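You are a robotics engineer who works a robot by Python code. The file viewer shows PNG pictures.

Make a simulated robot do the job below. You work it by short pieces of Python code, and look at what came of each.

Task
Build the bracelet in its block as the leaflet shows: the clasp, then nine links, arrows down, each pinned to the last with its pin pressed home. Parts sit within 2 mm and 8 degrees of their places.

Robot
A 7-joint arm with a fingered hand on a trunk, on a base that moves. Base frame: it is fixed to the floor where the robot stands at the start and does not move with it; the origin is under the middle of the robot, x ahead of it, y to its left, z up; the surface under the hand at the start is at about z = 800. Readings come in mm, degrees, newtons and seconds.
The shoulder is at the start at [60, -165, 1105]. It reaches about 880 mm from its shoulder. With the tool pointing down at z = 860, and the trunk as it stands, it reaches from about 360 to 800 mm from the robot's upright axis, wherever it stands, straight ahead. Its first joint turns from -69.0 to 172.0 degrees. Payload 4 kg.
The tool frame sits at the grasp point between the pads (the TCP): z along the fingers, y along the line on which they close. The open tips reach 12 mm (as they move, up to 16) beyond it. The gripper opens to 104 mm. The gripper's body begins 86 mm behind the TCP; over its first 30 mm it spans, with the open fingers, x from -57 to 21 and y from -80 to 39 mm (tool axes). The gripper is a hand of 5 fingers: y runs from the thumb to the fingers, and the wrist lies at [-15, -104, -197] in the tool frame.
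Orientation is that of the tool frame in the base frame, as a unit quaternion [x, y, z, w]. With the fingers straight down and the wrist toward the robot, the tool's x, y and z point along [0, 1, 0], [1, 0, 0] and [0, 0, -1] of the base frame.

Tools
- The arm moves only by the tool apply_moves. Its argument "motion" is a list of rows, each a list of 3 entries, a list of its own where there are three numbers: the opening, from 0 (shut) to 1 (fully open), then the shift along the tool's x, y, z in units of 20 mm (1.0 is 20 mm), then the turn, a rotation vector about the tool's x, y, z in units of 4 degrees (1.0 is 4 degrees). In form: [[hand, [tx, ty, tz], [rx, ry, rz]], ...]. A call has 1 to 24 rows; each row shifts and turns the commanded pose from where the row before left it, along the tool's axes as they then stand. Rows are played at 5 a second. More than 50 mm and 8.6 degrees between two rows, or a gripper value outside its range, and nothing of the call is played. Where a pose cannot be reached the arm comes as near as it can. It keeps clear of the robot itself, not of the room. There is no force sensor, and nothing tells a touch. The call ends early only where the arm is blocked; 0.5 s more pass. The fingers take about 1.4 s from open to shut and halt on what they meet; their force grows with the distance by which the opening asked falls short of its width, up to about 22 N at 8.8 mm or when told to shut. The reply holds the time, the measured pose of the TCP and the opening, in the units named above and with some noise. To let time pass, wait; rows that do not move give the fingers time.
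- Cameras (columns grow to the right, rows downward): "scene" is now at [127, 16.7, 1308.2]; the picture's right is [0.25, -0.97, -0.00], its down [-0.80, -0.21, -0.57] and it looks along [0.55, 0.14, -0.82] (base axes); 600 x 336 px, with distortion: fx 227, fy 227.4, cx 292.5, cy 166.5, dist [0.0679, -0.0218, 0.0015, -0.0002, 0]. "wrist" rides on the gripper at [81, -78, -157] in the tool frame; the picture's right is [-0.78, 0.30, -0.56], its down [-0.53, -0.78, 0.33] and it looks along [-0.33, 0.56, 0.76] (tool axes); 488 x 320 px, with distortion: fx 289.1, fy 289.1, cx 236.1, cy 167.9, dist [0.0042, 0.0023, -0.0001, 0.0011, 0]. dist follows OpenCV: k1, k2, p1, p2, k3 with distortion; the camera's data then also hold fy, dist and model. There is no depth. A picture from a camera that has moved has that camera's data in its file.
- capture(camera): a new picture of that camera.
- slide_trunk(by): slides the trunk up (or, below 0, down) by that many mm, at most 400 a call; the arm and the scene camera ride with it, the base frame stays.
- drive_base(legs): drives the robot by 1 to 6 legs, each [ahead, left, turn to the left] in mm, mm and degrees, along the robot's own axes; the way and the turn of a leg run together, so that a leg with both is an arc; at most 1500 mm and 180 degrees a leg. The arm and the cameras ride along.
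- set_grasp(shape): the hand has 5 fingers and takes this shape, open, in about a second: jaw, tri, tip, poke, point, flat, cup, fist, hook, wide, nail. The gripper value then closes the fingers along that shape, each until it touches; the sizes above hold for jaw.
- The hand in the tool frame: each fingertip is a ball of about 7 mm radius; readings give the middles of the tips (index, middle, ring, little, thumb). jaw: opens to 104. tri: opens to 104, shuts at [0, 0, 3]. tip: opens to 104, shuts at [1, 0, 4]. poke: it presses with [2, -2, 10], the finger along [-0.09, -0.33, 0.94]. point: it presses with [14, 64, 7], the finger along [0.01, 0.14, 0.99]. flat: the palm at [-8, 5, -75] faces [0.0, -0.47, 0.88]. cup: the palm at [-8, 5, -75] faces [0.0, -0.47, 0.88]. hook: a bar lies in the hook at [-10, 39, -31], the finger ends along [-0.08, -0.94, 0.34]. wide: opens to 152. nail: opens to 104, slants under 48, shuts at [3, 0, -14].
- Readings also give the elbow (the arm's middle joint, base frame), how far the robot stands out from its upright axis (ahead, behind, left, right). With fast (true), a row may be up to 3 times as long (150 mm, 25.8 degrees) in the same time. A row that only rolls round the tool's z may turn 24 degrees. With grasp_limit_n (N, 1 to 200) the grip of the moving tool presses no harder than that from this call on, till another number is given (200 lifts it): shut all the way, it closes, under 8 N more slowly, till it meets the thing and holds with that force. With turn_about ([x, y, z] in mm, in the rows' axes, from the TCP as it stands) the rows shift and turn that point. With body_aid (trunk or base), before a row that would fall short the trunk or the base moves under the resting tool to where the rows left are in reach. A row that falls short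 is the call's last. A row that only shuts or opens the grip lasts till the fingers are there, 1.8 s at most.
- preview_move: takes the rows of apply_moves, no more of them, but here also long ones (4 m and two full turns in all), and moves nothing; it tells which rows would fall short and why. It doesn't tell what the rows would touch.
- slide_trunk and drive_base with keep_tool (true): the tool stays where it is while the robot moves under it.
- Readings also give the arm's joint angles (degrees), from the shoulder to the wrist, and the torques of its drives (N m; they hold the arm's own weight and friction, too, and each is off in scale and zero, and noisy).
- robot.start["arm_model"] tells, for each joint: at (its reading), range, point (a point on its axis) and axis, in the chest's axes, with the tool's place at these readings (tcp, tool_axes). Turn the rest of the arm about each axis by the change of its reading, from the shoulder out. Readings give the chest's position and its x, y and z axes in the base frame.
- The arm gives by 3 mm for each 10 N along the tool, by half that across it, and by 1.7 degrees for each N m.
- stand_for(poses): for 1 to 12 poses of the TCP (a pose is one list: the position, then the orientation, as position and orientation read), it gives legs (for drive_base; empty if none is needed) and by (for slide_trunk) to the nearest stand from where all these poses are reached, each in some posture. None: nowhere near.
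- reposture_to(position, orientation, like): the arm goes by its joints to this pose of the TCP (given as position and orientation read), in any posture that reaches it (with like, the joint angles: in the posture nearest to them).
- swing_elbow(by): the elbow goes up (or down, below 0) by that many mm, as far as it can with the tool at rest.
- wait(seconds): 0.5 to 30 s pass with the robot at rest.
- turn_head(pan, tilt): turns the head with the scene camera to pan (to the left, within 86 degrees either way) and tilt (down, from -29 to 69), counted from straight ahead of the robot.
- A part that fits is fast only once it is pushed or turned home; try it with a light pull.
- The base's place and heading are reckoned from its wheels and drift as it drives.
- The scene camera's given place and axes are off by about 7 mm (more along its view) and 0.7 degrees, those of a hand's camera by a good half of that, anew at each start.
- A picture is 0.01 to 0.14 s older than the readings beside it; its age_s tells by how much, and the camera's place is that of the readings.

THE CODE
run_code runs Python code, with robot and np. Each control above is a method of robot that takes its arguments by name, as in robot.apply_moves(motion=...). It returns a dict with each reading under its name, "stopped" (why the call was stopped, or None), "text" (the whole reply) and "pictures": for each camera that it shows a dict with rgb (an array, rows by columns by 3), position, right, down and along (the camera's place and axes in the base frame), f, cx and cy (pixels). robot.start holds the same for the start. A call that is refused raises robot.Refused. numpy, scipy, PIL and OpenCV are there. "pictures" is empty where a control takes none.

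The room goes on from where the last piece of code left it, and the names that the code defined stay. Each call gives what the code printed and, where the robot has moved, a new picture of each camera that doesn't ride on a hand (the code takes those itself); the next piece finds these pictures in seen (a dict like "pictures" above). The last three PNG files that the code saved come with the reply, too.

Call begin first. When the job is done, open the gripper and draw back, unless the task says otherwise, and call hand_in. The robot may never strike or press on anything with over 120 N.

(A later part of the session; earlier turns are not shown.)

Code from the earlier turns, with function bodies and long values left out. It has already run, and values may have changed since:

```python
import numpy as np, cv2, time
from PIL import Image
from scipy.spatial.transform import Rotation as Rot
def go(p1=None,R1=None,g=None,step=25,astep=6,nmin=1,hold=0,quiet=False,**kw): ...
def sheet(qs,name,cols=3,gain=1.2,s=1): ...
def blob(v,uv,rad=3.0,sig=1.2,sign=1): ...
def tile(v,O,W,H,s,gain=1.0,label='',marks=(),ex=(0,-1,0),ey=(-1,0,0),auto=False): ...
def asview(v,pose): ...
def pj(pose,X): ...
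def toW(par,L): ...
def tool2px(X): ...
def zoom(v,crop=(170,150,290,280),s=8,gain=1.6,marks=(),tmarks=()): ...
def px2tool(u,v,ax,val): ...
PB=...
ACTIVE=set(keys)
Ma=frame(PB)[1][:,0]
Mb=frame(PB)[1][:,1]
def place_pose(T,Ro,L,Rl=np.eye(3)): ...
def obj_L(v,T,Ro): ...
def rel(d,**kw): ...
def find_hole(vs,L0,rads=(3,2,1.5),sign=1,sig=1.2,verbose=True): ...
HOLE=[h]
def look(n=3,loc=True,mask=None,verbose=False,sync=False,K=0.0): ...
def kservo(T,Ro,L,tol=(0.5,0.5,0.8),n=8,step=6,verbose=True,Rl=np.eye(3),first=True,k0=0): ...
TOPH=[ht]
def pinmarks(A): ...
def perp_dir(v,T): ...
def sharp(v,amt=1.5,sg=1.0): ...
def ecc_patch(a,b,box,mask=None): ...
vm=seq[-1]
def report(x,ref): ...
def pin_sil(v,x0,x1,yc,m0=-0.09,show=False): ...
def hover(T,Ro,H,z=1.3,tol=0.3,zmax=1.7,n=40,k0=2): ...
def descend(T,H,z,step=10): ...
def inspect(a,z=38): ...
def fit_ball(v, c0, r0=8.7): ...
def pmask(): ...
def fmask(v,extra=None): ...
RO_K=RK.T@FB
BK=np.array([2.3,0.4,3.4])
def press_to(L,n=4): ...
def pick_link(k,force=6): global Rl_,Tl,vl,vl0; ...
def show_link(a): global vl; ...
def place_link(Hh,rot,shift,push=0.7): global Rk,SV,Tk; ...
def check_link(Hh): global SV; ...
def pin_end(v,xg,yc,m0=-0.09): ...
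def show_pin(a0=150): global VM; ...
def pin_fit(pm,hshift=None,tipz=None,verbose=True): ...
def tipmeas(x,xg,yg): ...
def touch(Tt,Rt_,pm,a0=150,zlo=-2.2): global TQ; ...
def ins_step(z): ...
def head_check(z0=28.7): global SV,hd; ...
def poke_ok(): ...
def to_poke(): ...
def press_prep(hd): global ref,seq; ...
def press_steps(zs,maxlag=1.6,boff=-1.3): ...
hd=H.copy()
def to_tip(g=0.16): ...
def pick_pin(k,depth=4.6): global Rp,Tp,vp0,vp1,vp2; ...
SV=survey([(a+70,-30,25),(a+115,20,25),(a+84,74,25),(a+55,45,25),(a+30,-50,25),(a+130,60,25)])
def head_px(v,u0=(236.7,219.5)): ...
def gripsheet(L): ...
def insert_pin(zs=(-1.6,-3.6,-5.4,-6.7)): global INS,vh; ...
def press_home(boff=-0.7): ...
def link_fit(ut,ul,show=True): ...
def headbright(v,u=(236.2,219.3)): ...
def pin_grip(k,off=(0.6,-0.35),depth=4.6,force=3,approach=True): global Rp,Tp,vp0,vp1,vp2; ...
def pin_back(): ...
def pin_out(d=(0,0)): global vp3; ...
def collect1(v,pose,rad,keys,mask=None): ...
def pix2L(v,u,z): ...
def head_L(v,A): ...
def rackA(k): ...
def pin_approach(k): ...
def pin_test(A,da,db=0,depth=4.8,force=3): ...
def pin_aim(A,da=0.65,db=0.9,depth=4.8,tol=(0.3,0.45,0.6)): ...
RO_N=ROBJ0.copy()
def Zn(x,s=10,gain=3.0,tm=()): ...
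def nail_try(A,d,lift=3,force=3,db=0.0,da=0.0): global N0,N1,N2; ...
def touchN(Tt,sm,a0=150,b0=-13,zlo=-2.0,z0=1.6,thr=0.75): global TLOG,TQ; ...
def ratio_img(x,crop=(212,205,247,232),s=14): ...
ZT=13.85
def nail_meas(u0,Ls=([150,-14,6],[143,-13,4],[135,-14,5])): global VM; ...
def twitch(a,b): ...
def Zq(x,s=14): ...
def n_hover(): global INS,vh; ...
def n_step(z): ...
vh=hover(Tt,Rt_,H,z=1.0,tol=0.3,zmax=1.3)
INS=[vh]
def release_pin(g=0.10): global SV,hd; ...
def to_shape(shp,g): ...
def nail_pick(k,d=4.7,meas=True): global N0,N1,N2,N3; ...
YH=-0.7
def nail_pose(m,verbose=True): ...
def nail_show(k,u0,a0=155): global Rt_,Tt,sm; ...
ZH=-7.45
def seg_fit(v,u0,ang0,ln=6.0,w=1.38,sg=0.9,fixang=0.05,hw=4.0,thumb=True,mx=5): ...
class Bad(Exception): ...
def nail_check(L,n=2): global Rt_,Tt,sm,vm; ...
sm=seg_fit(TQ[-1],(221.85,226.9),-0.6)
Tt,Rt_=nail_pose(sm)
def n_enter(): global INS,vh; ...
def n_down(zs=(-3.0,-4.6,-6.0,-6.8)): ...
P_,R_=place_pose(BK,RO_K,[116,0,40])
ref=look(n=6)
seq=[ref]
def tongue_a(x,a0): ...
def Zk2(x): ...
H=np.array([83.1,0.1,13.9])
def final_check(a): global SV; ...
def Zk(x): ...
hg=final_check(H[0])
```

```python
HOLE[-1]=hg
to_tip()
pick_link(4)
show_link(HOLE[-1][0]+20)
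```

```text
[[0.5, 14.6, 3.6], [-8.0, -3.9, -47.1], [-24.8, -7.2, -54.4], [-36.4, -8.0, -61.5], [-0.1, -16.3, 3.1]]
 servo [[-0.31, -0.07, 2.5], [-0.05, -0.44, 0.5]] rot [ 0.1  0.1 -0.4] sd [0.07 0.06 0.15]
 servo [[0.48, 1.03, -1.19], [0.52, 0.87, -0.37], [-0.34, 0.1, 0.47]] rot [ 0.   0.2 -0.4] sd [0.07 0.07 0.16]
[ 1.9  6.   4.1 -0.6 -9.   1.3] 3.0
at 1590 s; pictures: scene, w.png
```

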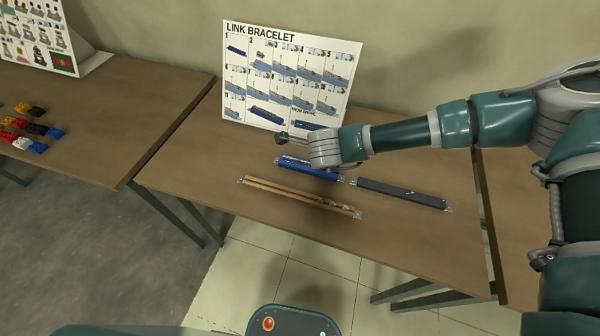

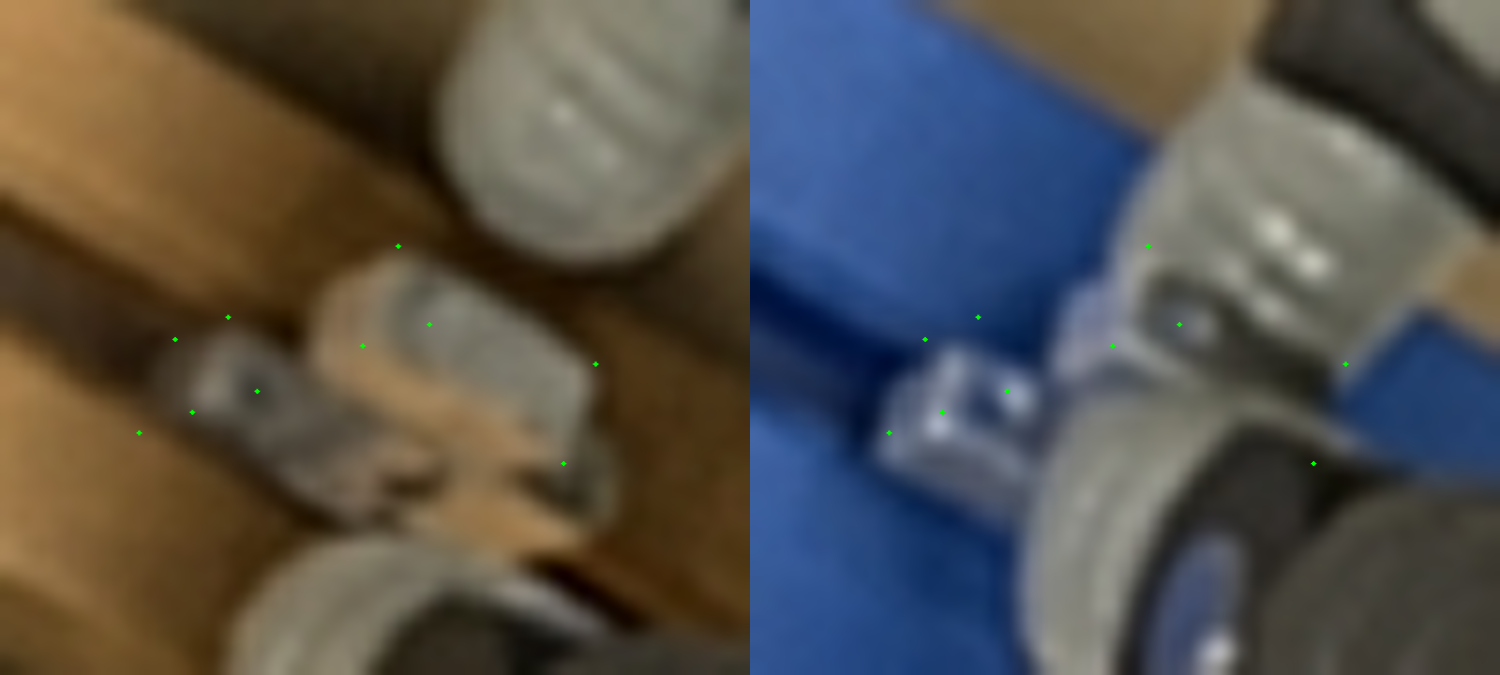

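```python
def check_link(Hh):
    global SV
    a=Hh[0];SV=inspect(a)
    ht=find_hole(SV,[a,Hh[1],13.9]);hg=find_hole(SV,[a+12,0,7.7])
    sheet([tile(asview(v,v['pose']),toW(PB,[a,0,13.9]),40,20,14,ex=Ma,ey=-Mb,auto=True,marks=[toW(PB,[Hh[0],Hh[1],13.9])]) for v in SV],'w.png',cols=2)
    print('offset to previous tongue',(ht-Hh).round(2));return ht,hg
rot,shift=link_fit((1180,320),(993,408),show=False)
ok=place_link(HOLE[-1],rot,shift)
if ok: ht,hg=check_link(HOLE[-1])
```

```text
shift [-0.17  0.08  0.07] rot [-4.5  0.7  4.3] chi [-0.4  0.1  0.5  0.1 -0.4  0.6 -0.  -0.2  0.6 -0.1]
 servo [[-1.22, -1.09, -0.14], [0.47, 0.41, 0.51]] rot [-0.2  0.1 -0.1] sd [0.04 0.04 0.12]
[105.91   0.12  17.45] [104.88  -0.49  14.44] [100.08  -0.62  14.06] [96.71 -0.44 13.55] [95.55  0.06 13.96] [94.96 -0.27 13.66]
hole [95.68 -0.06 14.21] [0.19, 0.4, 0.83, 0.19]
hole [107.75   0.14   7.52] [0.12, 0.23, 0.1, 0.08]
offset to previous tongue [0.29 0.15 6.7 ]
at 1611 s; pictures: scene, w2.png, w.png
```

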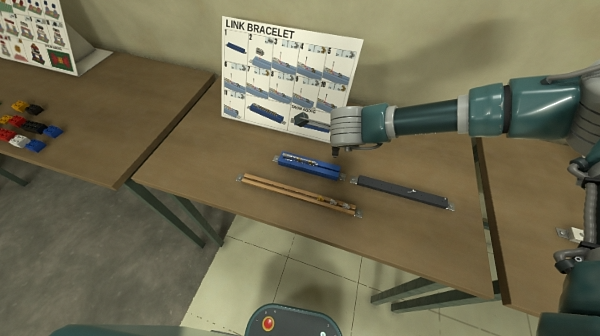

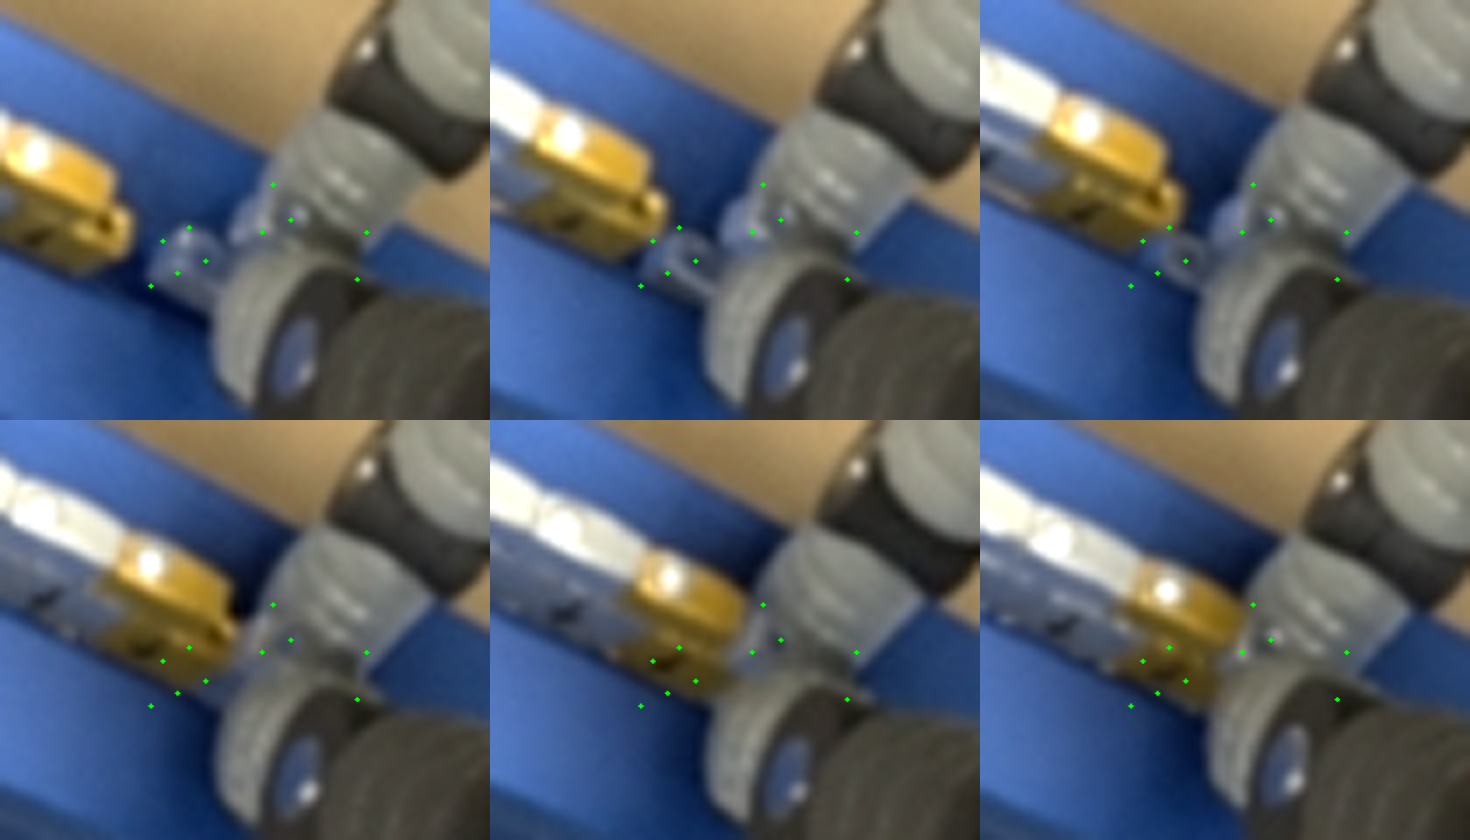

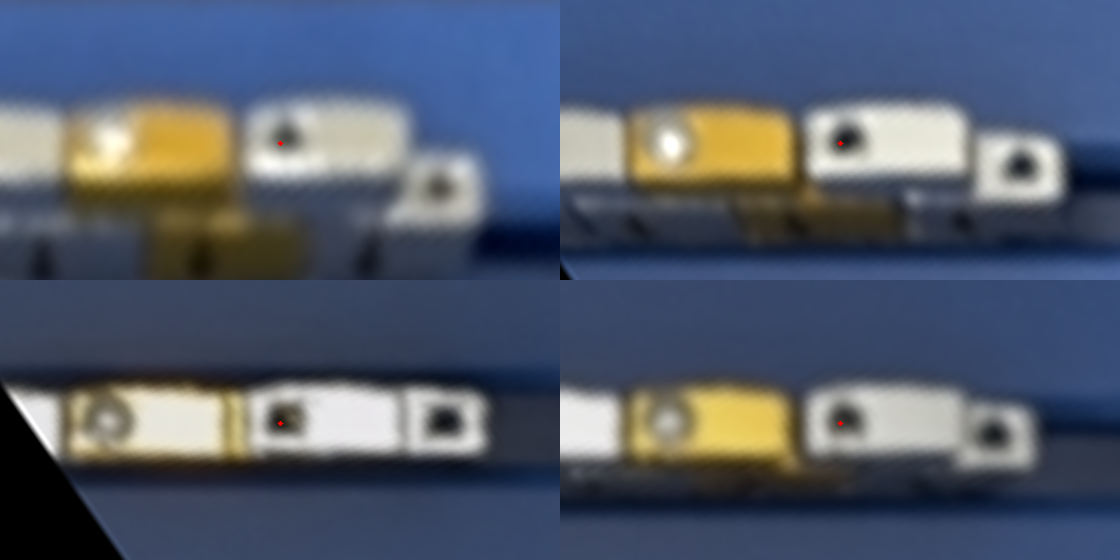

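```python
TOPH.append(ht);HOLE.append(hg)
to_shape('nail',0.11)
nail_pick(8)
```

```text
[  2.8  13.2 -14.6   1.7 -14.3 -15.2]
 servo [[-0.19, -1.17, 0.46], [-0.39, 0.21, 0.36]] rot [-0.2  0.1 -0.4] sd [0.07 0.1  0.22]
 servo [[0.88, -0.15, 0.88]] rot [-0.1  0.1 -0.4] sd [0.07 0.09 0.2 ]
hand [-0.07 -0.59  4.62] head [-0.18 -0.19] [0.06 0.1  0.2 ]
 closed [0.2  1.05 0.42] [  3.8   5.  -13.1   2.8  -8.2 -16.7] 0.1
 lifted [0.55 0.72 1.8 ] [  5.    5.8 -13.4   2.2  -8.3 -15.2] 0.1
 lifted [ 0.37  0.35 12.28] [  5.1   4.8 -14.2   1.4  -7.2 -14.9] 0.1
at 1646 s; pictures: scene, w2.png
```

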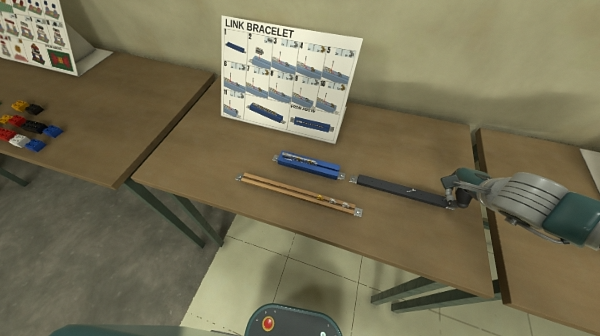

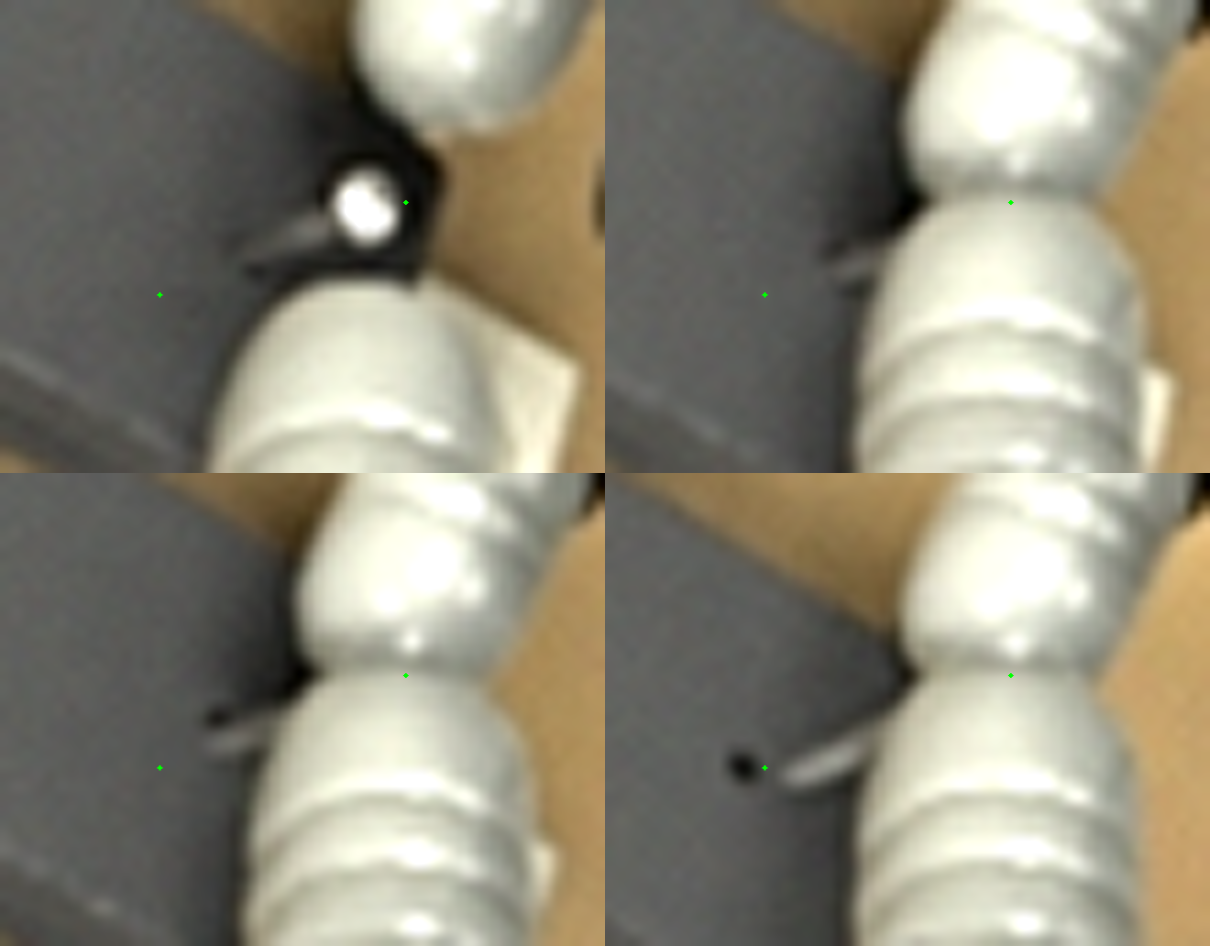

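```python
def tip_coarse(v):
    a=v['rgb'].astype(np.float32);im=a[...,0]/(a[...,2]+1);x0,y0=208,213
    sub=cv2.resize(im[y0:238,x0:236],None,fx=4,fy=4,interpolation=cv2.INTER_CUBIC);m=(sub>0.47).astype(np.uint8)
    n,lab=cv2.connectedComponents(m);k=lab[(222-y0)*4,(234-x0)*4];yy,xx=np.where(lab==k);P=np.c_[(xx+.5)/4-.5+x0,(yy+.5)/4-.5+y0]
    i=P[:,0].argmin();Q=P[np.linalg.norm(P-P[i],axis=1)<1.2].mean(0);hp=tool2px([3.8,YH,ZH]);return np.array([Q[0]-0.3,Q[1],np.arctan2(*(hp-Q)[::-1])])
def nail_check(L,n=2,coarse=False):
    global sm,Tt,Rt_,vm
    tl=np.degrees(np.linalg.norm(Rot.from_matrix(Rt_@RO_N.T).as_rotvec()))
    if tl>22 or np.linalg.norm(Tt-[3.8,0,13.5])>9: raise Bad('model')
    kservo(Tt,Rt_,np.array(L,float),tol=(2,1.5,1.5),n=n,step=12,verbose=False);vm=look(n=8)
    s0=tip_coarse(vm) if coarse else sm
    m=seg_fit(vm,s0[:2],s0[2]);print('pin px',m.round(2),'start',s0[:3].round(2))
    Image.fromarray(zoom(sharp(vm,1),crop=(203,203,248,238),s=14,gain=2.6,tmarks=[px2tool(m[0],m[1],2,13)])).save('w.png')
    if np.linalg.norm(m[:2]-s0[:2])>3.0 or m[3]>5: raise Bad('fit')
    sm=m;Tt,Rt_=nail_pose(sm)
def nail_show(k,u0,a0=155):
    global Tt,Rt_,sm
    ACTIVE.add(('rh',k));rel([0,0,25],step=8)
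    Tt=px2tool(u0[0],u0[1],2,ZT);Rt_=RO_N.copy();sm=np.array([u0[0],u0[1],-0.42,0])
    P_,R_=place_pose(Tt,Rt_,[a0+20,-14,30]);go(P_,R_,step=20,quiet=True)
    nail_check([a0,-16,6],coarse=True)
YH=0.1
nail_show(8,(220.7,222.3))
H=TOPH[-1].copy();H[2]=13.9
nail_check([H[0]+20,-25,17],coarse=True)
```

```text
pin px [221.2  222.44  -0.43   1.38] start [221.09 221.76  -0.45]
tip [ 1.85  0.05 13.79] head [ 3.49 -0.07 -7.45] tilt [ 0.3 -4.4  0. ] chi [ 0.   0.  -0.2 -0.3 -0.2 -0. ]
pin px [220.66 222.67  -0.41   2.59] start [220.32 221.54  -0.41]
tip [ 2.18 -0.3  13.81] head [ 3.37 -0.15 -7.45] tilt [-0.4 -3.2  0. ] chi [ 0.  -0.  -0.3 -0.4 -0.3 -0. ]
at 1655 s; pictures: scene, w.png
```

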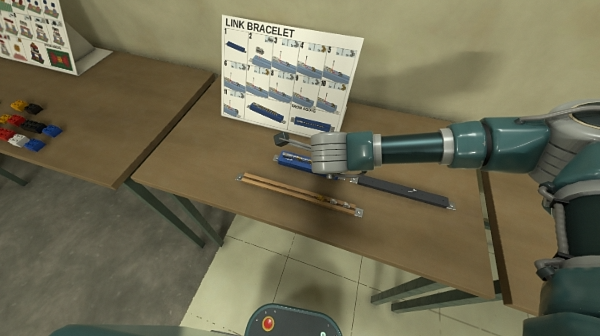

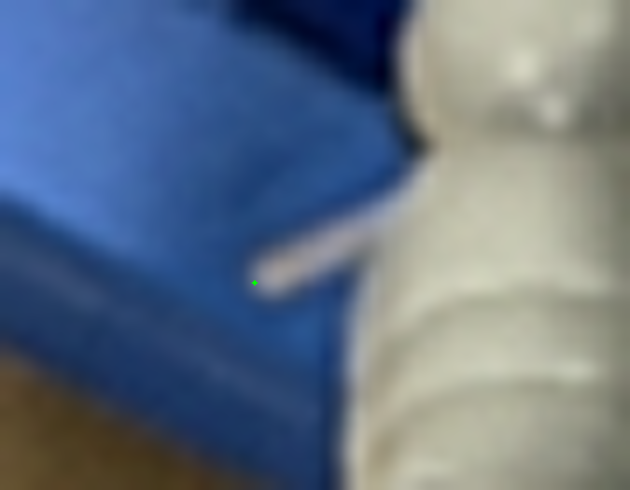

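```python
ok=n_enter()
if ok:
    v=INS[-1];e=obj_L(v,Tt,Rt_)[0]-H
    if e[2]<-0.8 and vh['tq'][0]-v['tq'][0]<0.8:
        zz=n_down((-3.0,-4.6,-5.8));sheet([Zq(x,12) for x in INS],'w3.png',cols=3)
        if zz<-4.9: release_pin(0.12)
```

```text
servo [[0.79, 1.11, 1.1], [0.28, -0.22, -0.07]] rot [ 0.5 -0.1  0.2] sd [0.05 0.05 0.12]
 hover 13 [[-0.17, -1.03, 0.07], [-0.06, -0.5, 0.05], [0.0, 0.09, -0.1]] mean [ 0.04 -0.6   0.8 ] sd [0.51 0.36 0.56]
twitch [-0.05  0.2  -0.29  0.04] [ 0.04  0.14 -0.08] [19.4, 0.15, 7.89]
-1.4 [ 0.02  0.67 -1.85] twitch [-0.02  0.04 -0.05 -0.08] [19.13, 0.58, 7.77]
-3.0 [ 0.15  0.55 -3.6 ] twitch [ 0.04  0.05 -0.08 -0.06] [19.48, -0.01, 8.03]
-4.6 [-0.09  1.04 -5.33] twitch [ 0.12  0.09 -0.16 -0.05] [19.42, 0.36, 8.16]
-5.8 [-0.02  0.83 -5.72] twitch [ 0.13  0.08 -0.17 -0.04] [18.62, 0.43, 7.67]
hole [95.01 -1.03 29.64] [0.14, 0.26, 0.41]
at 1687 s; pictures: scene, w2.png, w3.png, w.png
```

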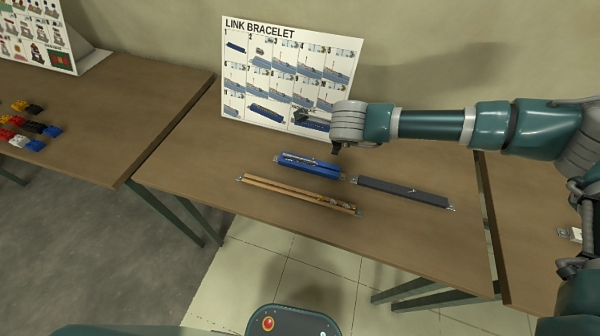

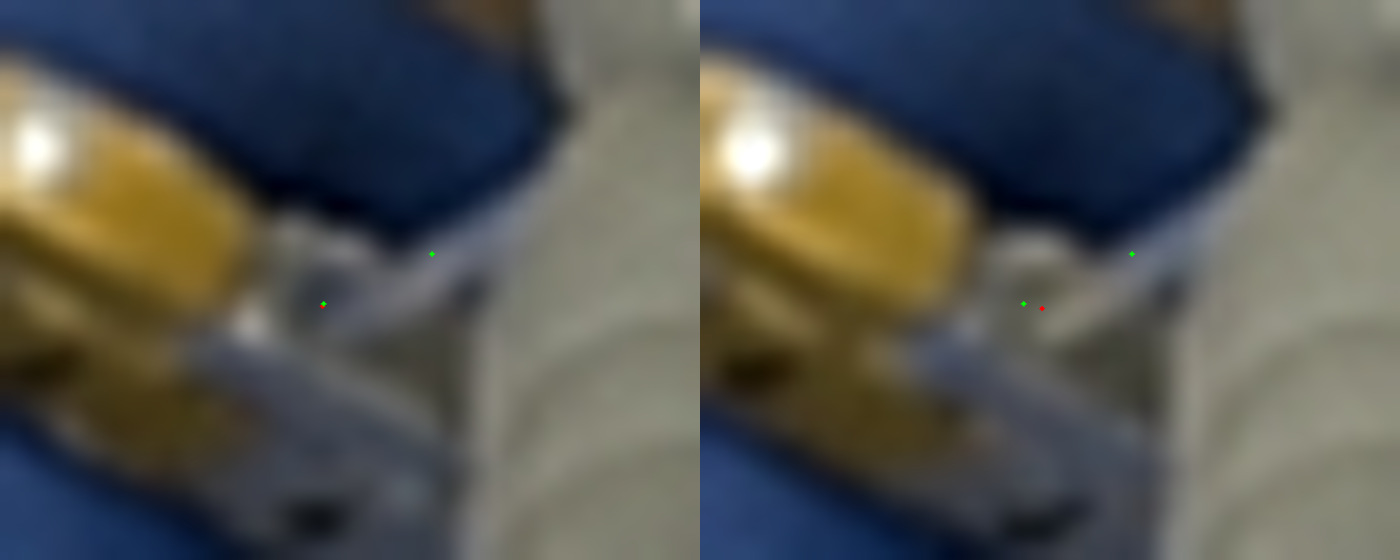

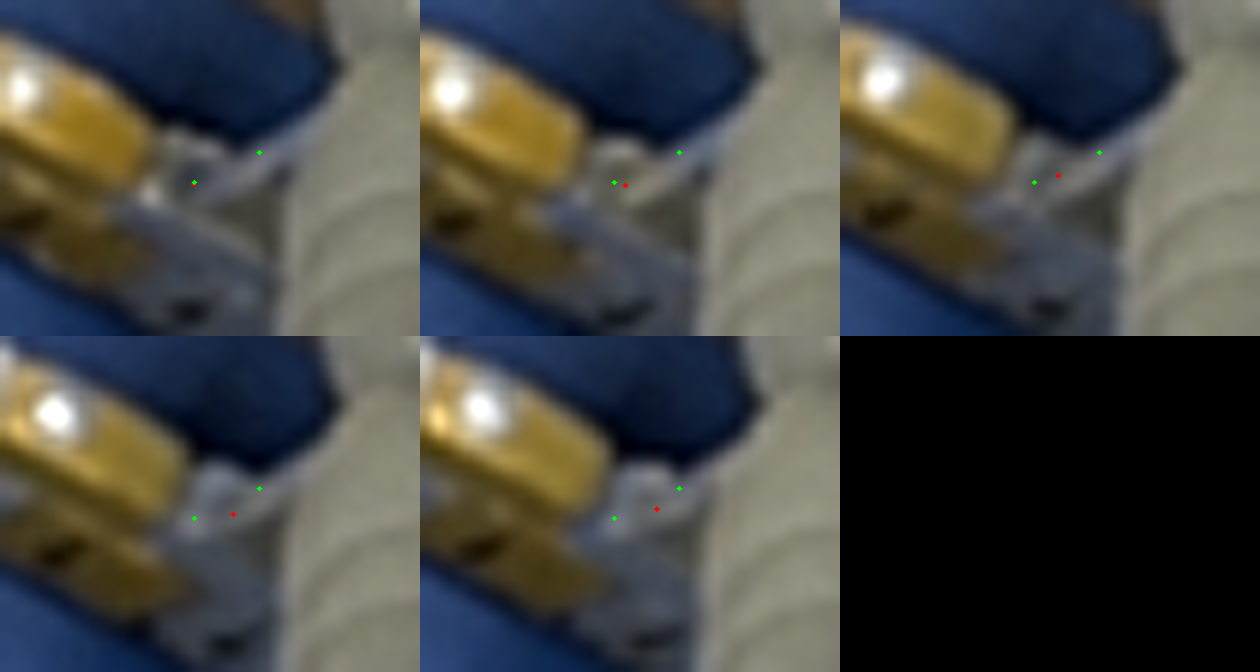

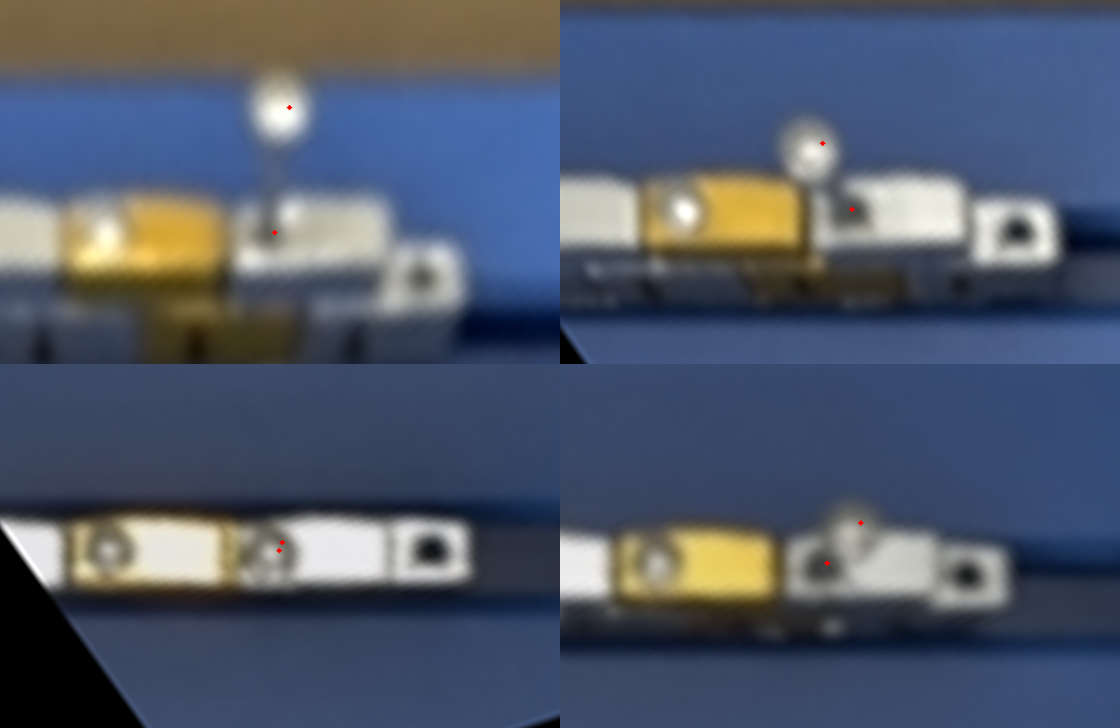

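```python
def nudge_link(ag,astop):
    global ref,seq
    go(toW(PB,[ag+28,10,75]),quiet=True);to_poke()
    P_,R_=place_pose(BK,RO_K,[ag+19,0,40]);go(P_,R_,quiet=True)
    v=kservo(BK,RO_K,[ag+14,0,9.0],tol=(0.8,0.7,0.8),n=6,step=8);ref=look(n=6);seq=[ref];print(np.round(ref['j']),tongue_a(ref,ag))
    a=ag+11.3
    for i in range(8):
        x=press_to([round(a,2),0,9.0]);l=obj_L(x,BK,RO_K)[0];t=tongue_a(x,ag-0.5);print('   tongue',t)
        if l[0]<astop+9.5 or a<astop+8.3: break
        a-=0.55
    sheet([Zk2(x) for x in seq[-3:]],'w2.png',cols=3)
    rel([6,0,1],step=3);rel([4,0,45],step=10)
def Zk2(x): return zoom(sharp(x,1),crop=(185,185,250,240),s=7,gain=2.2,tmarks=[BK],marks=[toW(PB,H),toW(PB,[H[0]+12,0,7.6])])
def head_check(z0=28.7):
    global SV,hd
    SV=inspect(H[0],z=52)
    hd=find_hole(SV,[H[0],H[1],z0],sign=-1,sig=2.2,rads=(4,2,2))
    sheet([tile(asview(v,v['pose']),toW(PB,[H[0],0,20]),40,26,13,ex=Ma,ey=-Mb,auto=True,marks=[toW(PB,H),toW(PB,hd if hd is not None else H)]) for v in SV],'w.png',cols=2)
    return find_hole(SV,[H[0]+12,0,7.7])
hg=find_hole(SV,[H[0]+12,0,7.7])
nudge_link(hg[0],106.9)
hg=head_check()
```

```text
hole [107.37   0.22   7.24] [0.11, 0.19, 0.11, 0.03]
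 servo [[-0.03, 0.18, 0.25]] rot [ 0.1 -0.   0.1] sd [0.05 0.08 0.12]
[  92.   21. -130.  118. -163.   83.  -46.] [107.05   0.05   7.6 ]
[118.67   0.     9.  ] [119.43  -0.76   8.76] finger [ 0.01 -0.03] [ 2.3 -1.4  2.7] [18.72, 0.58, 6.5, 0.56]
   tongue [107.2    0.01   7.6 ]
[118.12   0.     9.  ] [118.63  -1.34   8.37] finger [ 0.01 -0.01] [ 2.3 -1.4  2.7] [18.71, 0.36, 6.31, 0.78]
   tongue [107.12  -0.04   7.6 ]
[117.57   0.     9.  ] [117.41  -0.97   9.05] finger [ 0.01 -0.06] [ 2.3 -1.4  2.7] [18.38, 0.1, 6.17, 0.85]
   tongue [107.16   0.18   7.6 ]
[117.02   0.     9.  ] [117.47  -0.99   9.01] finger [ 0.01 -0.05] [ 2.3 -1.4  2.7] [18.42, 0.29, 6.18, 0.71]
   tongue [107.12   0.16   7.6 ]
[116.47   0.     9.  ] [116.22  -0.43   9.4 ] finger [-0.05 -0.08] [ 2.3 -1.4  2.7] [18.61, 0.1, 6.21, 0.68]
   tongue [106.43  -0.16   7.6 ]
hole [95.02 -0.39 28.98] [0.12, 0.18, 0.13]
hole [107.37   0.13   7.32] [0.12, 0.04, 0.22, 0.06]
at 1714 s; pictures: scene, w2.png, w.png
```

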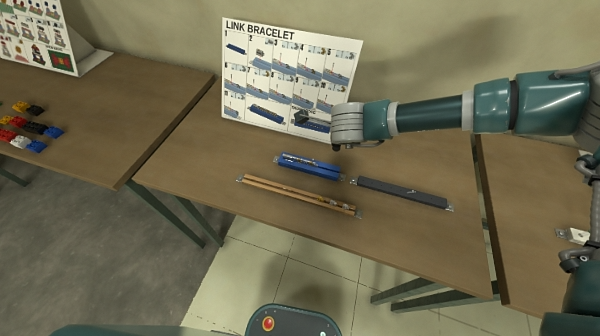

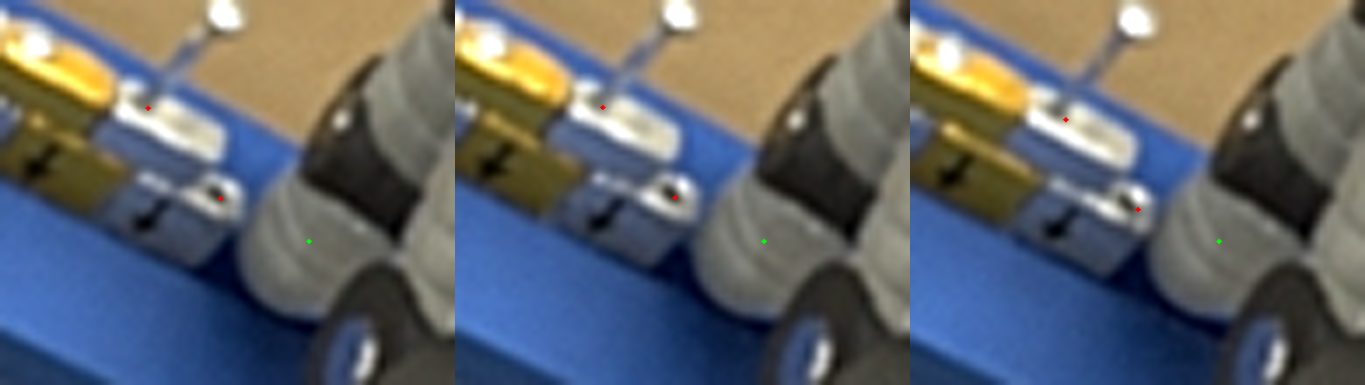

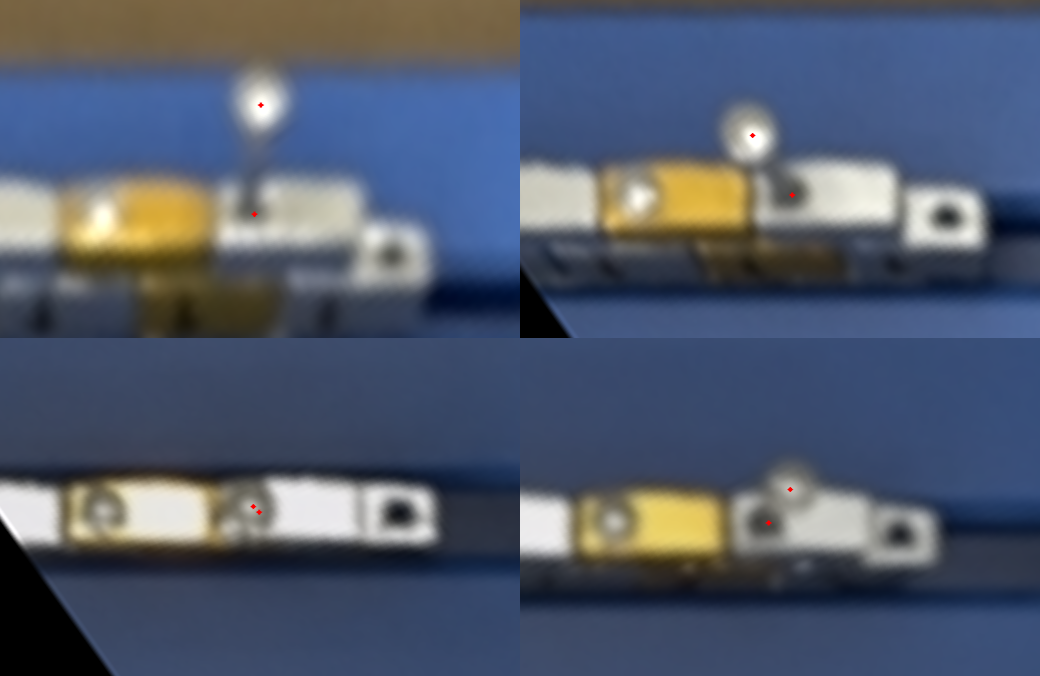

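```python
H=np.array([95.35,0.0,13.9])
print(press_home(boff=-0.5))
hg=final_check(H[0])
```

```text
servo [[-0.12, 0.59, -1.48], [-0.62, -0.86, 0.15]] rot [ 0.3 -0.1  0. ] sd [0.05 0.07 0.14]
 servo [[-0.64, 0.05, 0.48], [-0.57, 0.08, 0.52], [0.88, -0.22, -0.1], [0.17, -0.63, -0.4], [1.16, 0.41, -0.27], [1.45, -0.17, 0.03], [1.35, -0.2, 0.01], [0.2, 0.19, -0.27]] rot [ 0.3 -0.   0. ] sd [0.05 0.08 0.13]
[  92.   18. -127.  116. -160.   85.  -48.] [2.2 1.4 2.4]
[95.02 -0.54 35.  ] [95.06 -0.45 35.5 ] finger [-0.21  0.29] [2.2 1.4 2.4] [18.48, 0.29, 6.32, 0.4]
[95.11 -0.43 33.3 ] [95.78  0.77 33.5 ] finger [-0.27  0.29] [2.2 1.4 2.4] [17.16, 0.16, 5.11, 0.95]
[95.21 -0.31 31.5 ] [94.99 -0.17 31.43] finger [-0.14  0.29] [2.2 1.4 2.4] [17.81, 0.7, 5.7, 0.53]
[95.35 -0.33 29.  ] [94.9   0.32 29.54] finger [-0.26  0.31] [ 1.6 -0.4  3.7] [17.43, -0.11, 5.73, 0.44]
[95.35 -0.5  26.5 ] [94.59 -1.49 27.82] finger [-0.11 -0.05] [ 1.6 -0.4  3.7] [16.57, -0.27, 5.3, 0.76]
[95.35 -0.5  24.  ] [94.56 -1.69 26.36] finger [-1.52  3.34] [ 3.4 -1.7  2.5] [15.88, 0.0, 4.46, 0.74]
[95.35 -0.5  22.5 ] [94.54 -0.46 25.67] finger [ 0.59 -2.36] [2.3 4.  3.8] [14.92, 0.23, 3.77, -0.13]
[95.35 -0.5  21.  ] [95.19 -0.32 25.28] finger [-0.23  0.41] [ 2.  -1.7  3.5] [13.88, -0.49, 3.7, 1.14]
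[95.35 -0.5  19.5 ] [95.81  0.21 22.31] finger [-0.21  0.76] [ 2.8 -4.9  1.3] [15.2, 0.04, 4.19, 0.93]
[95.35 -0.5  18.2 ] [96.01  1.35 21.46] finger [-0.88  0.79] [ 3.8 -4.6  0.7] [13.48, -1.26, 4.02, 2.02]
[95.35 -0.5  17.  ] [94.68  1.07 20.88] finger [-2.08  4.65] [ 3.7 -5.8  0.6] [12.96, -0.51, 3.4, 1.72]
[95.35 -0.5  16.  ] [94.02 -0.2  20.51] finger [-1.91  5.02] [ 3.1 -4.9  0.9] [13.44, 0.61, 2.03, 1.23]
lag 4.51
(False, np.float64(20.505116473492308))
hole [107.38   0.22   7.52] [0.04, 0.12, 0.05, 0.13]
at 1753 s; pictures: scene, w2.png, w.png
```

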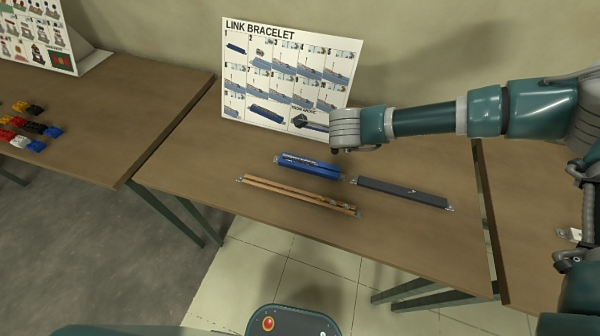

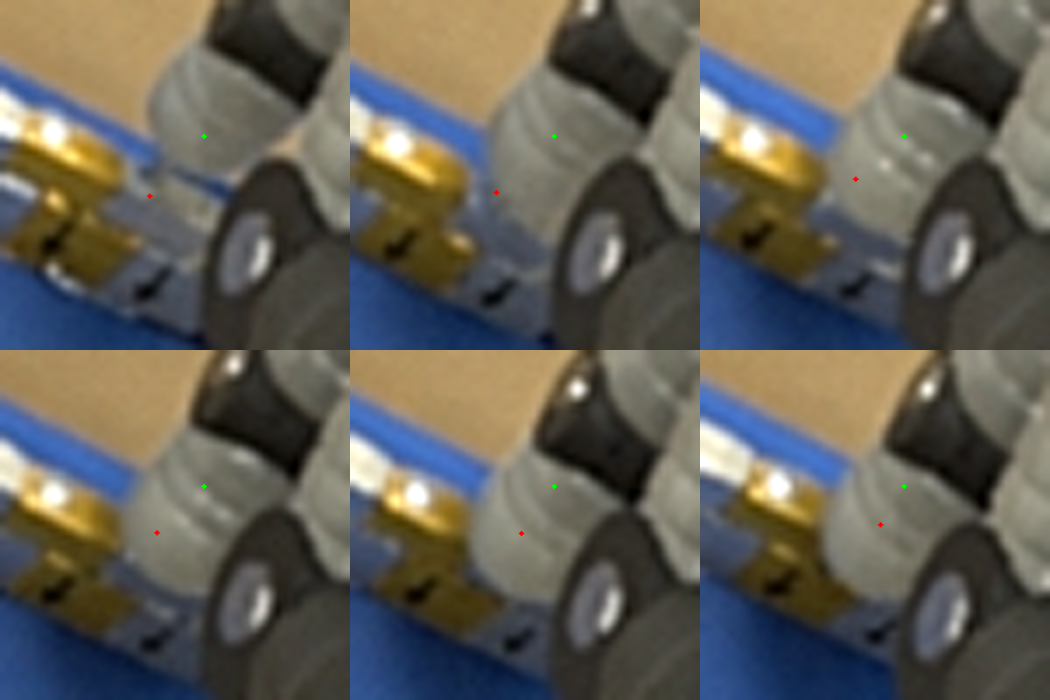

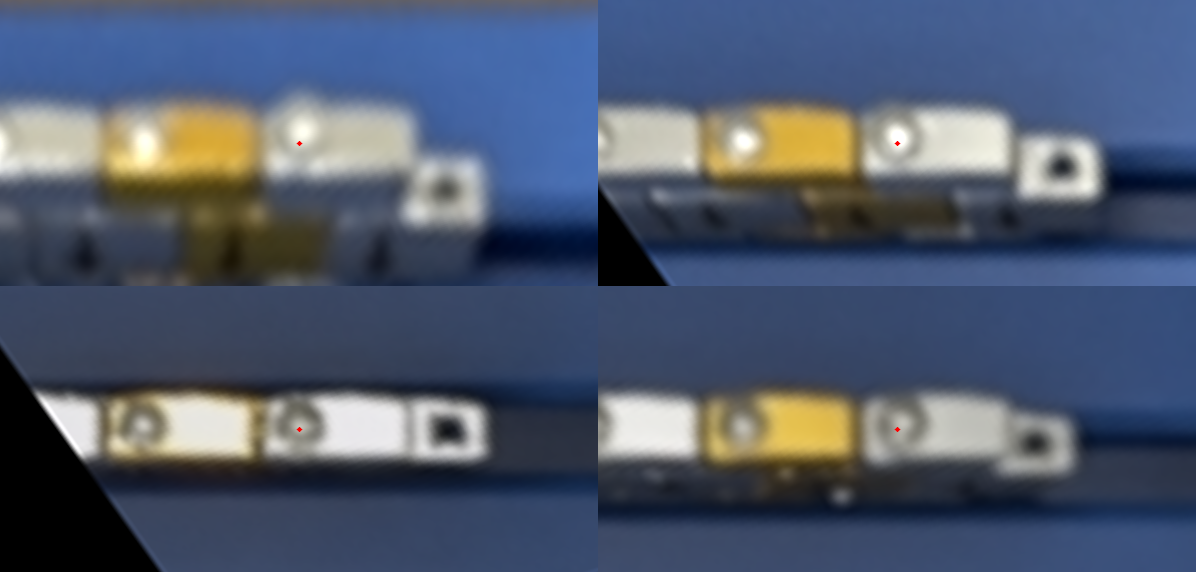

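```python
def repress(Hh,boff=0.0,zs=(21.5,20,18.7,17.5,16.5)):
    global H,hd
    H=np.array(Hh,float);hd=H.copy();press_prep(H+[0,0,2.0])
    for z in zs:
        ok=press_steps([z],maxlag=4.2,boff=boff);x=seq[-1]
        if not ok or obj_L(x,BK,RO_K)[0][2]<19.3 or abs(x['tips'][0][1]-0.4)>4: break
    sheet([Zk(x) for x in seq[-6:]],'w2.png',cols=3)
    rel([0,0,5],step=2);rel([0,0,12],step=4);rel([0,0,22],step=8)
repress([95.35,0.1,13.9],boff=0.0)
hg=final_check(H[0])
```

```text
servo [[-0.38, 1.79, 1.11], [0.29, 0.15, 0.26]] rot [ 0.2  0.1 -0.1] sd [0.05 0.08 0.13]
 servo [[0.54, -0.68, -0.38], [0.48, -0.56, -0.24], [0.23, 0.37, 0.12]] rot [ 0.3  0.1 -0.1] sd [0.05 0.08 0.13]
[  90.   18. -126.  115. -161.   85.  -48.] [ 2.2 -0.5  2.8]
[95.35  0.1  21.5 ] [94.95  1.17 22.27] finger [-1.38  3.18] [ 3.2 -0.9  3. ] [17.98, 0.8, 5.83, 0.67]
[95.35  0.1  20.  ] [94.78  0.88 21.68] finger [-0.48  1.39] [ 1.7 -0.3  3.1] [16.14, 0.33, 4.65, 0.85]
[95.35  0.1  18.7 ] [94.9   0.23 20.78] finger [-0.36  1.06] [2.5 1.  2.5] [15.38, 0.06, 4.12, 0.74]
[95.35  0.1  17.5 ] [95.03 -0.37 20.4 ] finger [-0.22  0.9 ] [1.3 0.9 3. ] [15.07, 0.41, 4.01, 1.0]
[95.35  0.1  16.5 ] [95.12  0.05 17.34] finger [-1.4   3.91] [ 2.6 -2.4  2.3] [16.88, 0.16, 5.22, 0.49]
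hole [107.71  -0.3    7.55] [0.02, 0.06, 0.07, 0.02]
at 1777 s; pictures: scene, w2.png, w.png
```

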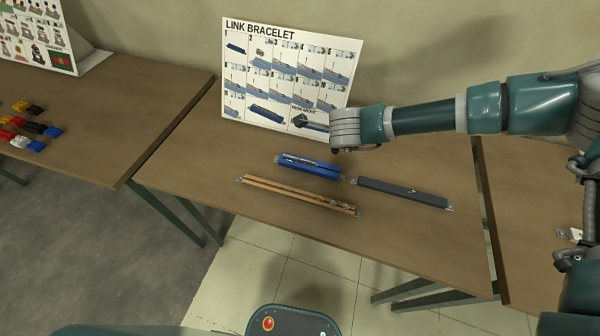

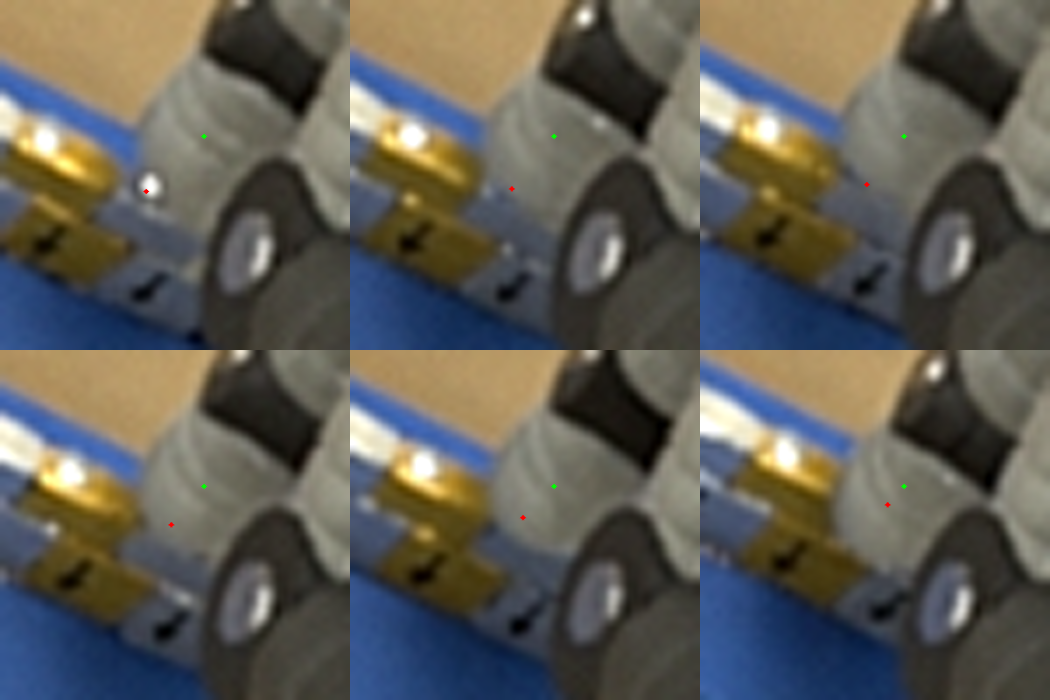

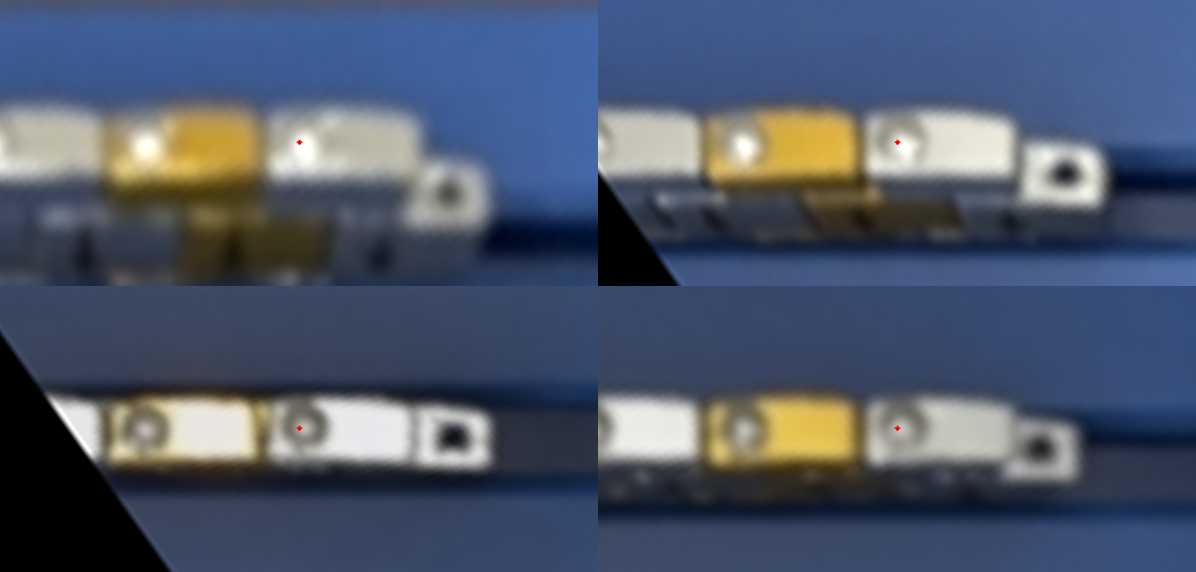

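```python
HOLE[-1]=hg
to_tip()
pick_link(7)
show_link(HOLE[-1][0]+20)
```

```text
[[1.1, 15.0, 3.7], [-9.8, -3.1, -46.7], [-24.3, -7.3, -55.5], [-37.1, -8.3, -62.0], [-0.2, -15.3, 2.8]]
 servo [[0.15, -0.68, 0.72]] rot [ 0.4 -0.1  0. ] sd [0.09 0.07 0.14]
 servo [[-0.27, 1.41, -0.03], [-0.27, 1.42, 0.07], [0.2, 0.23, -0.46]] rot [ 0.3 -0.2  0. ] sd [0.07 0.08 0.14]
[ 0.8  5.7  3.8  1.1 -9.7  1.8] 2.1
at 1795 s; pictures: scene, w.png
```

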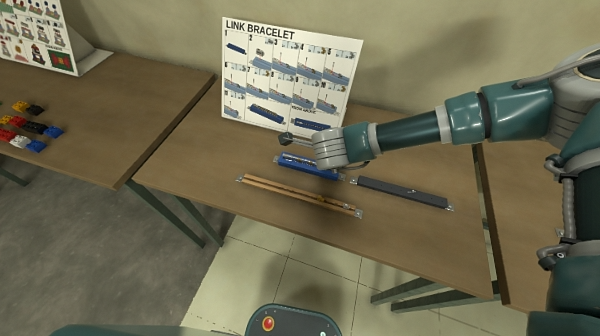

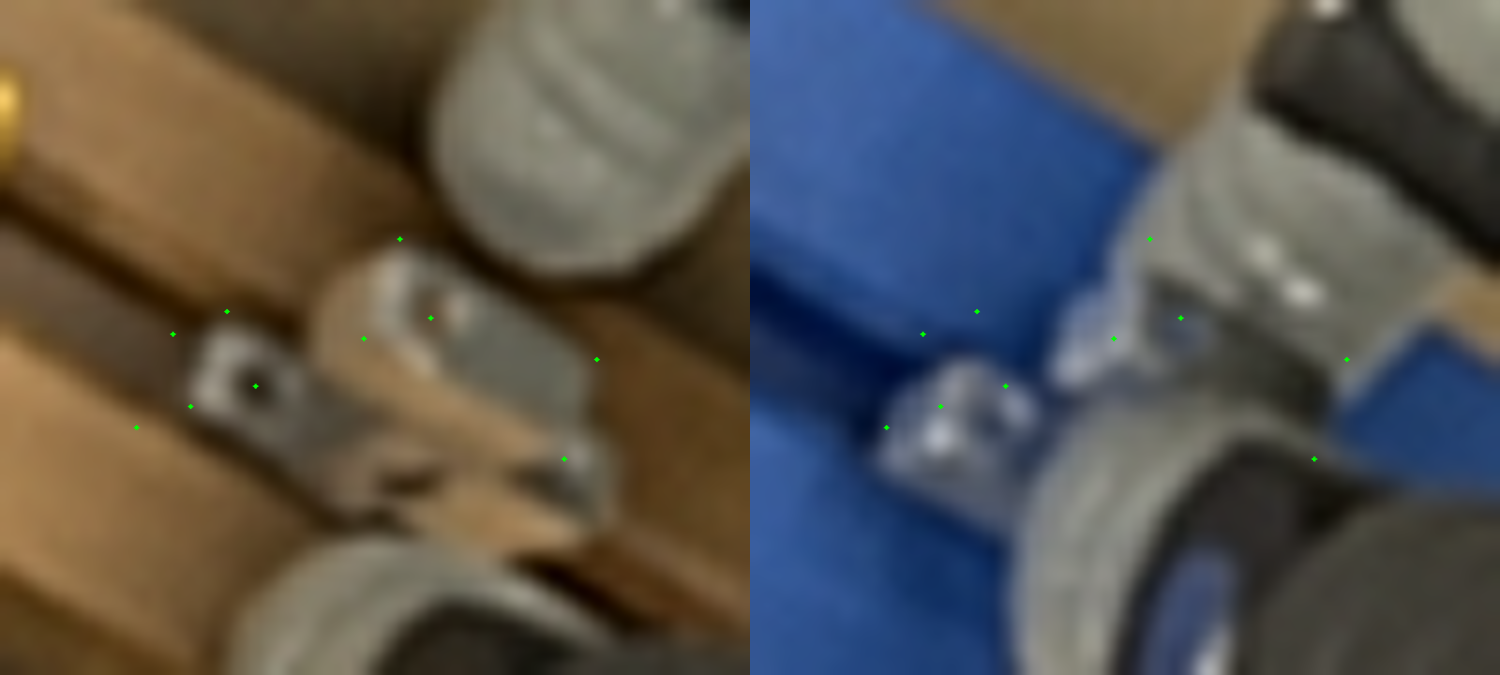

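```python
rot,shift=link_fit((1176,332),(994,416),show=False)
ok=place_link(HOLE[-1],rot,shift,push=0.9)
if ok: ht,hg=check_link(HOLE[-1])
```

```text
shift [-0.01 -0.76  0.04] rot [-3.4  0.1  4.4] chi [-0.1 -0.   0.   0.1 -0.   0.3  0.   0.2  0.1 -0.1]
 servo [[-0.72, -0.52, 0.6], [0.39, -0.36, 0.14]] rot [ 0.4 -0.2 -0. ] sd [0.04 0.04 0.1 ]
[118.22   0.2   17.77] [116.6   -0.41  13.73] [112.88  -0.18  13.38] [108.76  -0.69  13.16] [107.44  -0.41  13.32] hole [107.78  -0.15  14.24] [0.18, 0.14, 0.47, 0.09]
hole [119.76  -0.28   7.47] [0.07, 0.18, 0.04, 0.13]
offset to previous tongue [0.07 0.15 6.69]
at 1815 s; pictures: scene, w2.png, w.png
```

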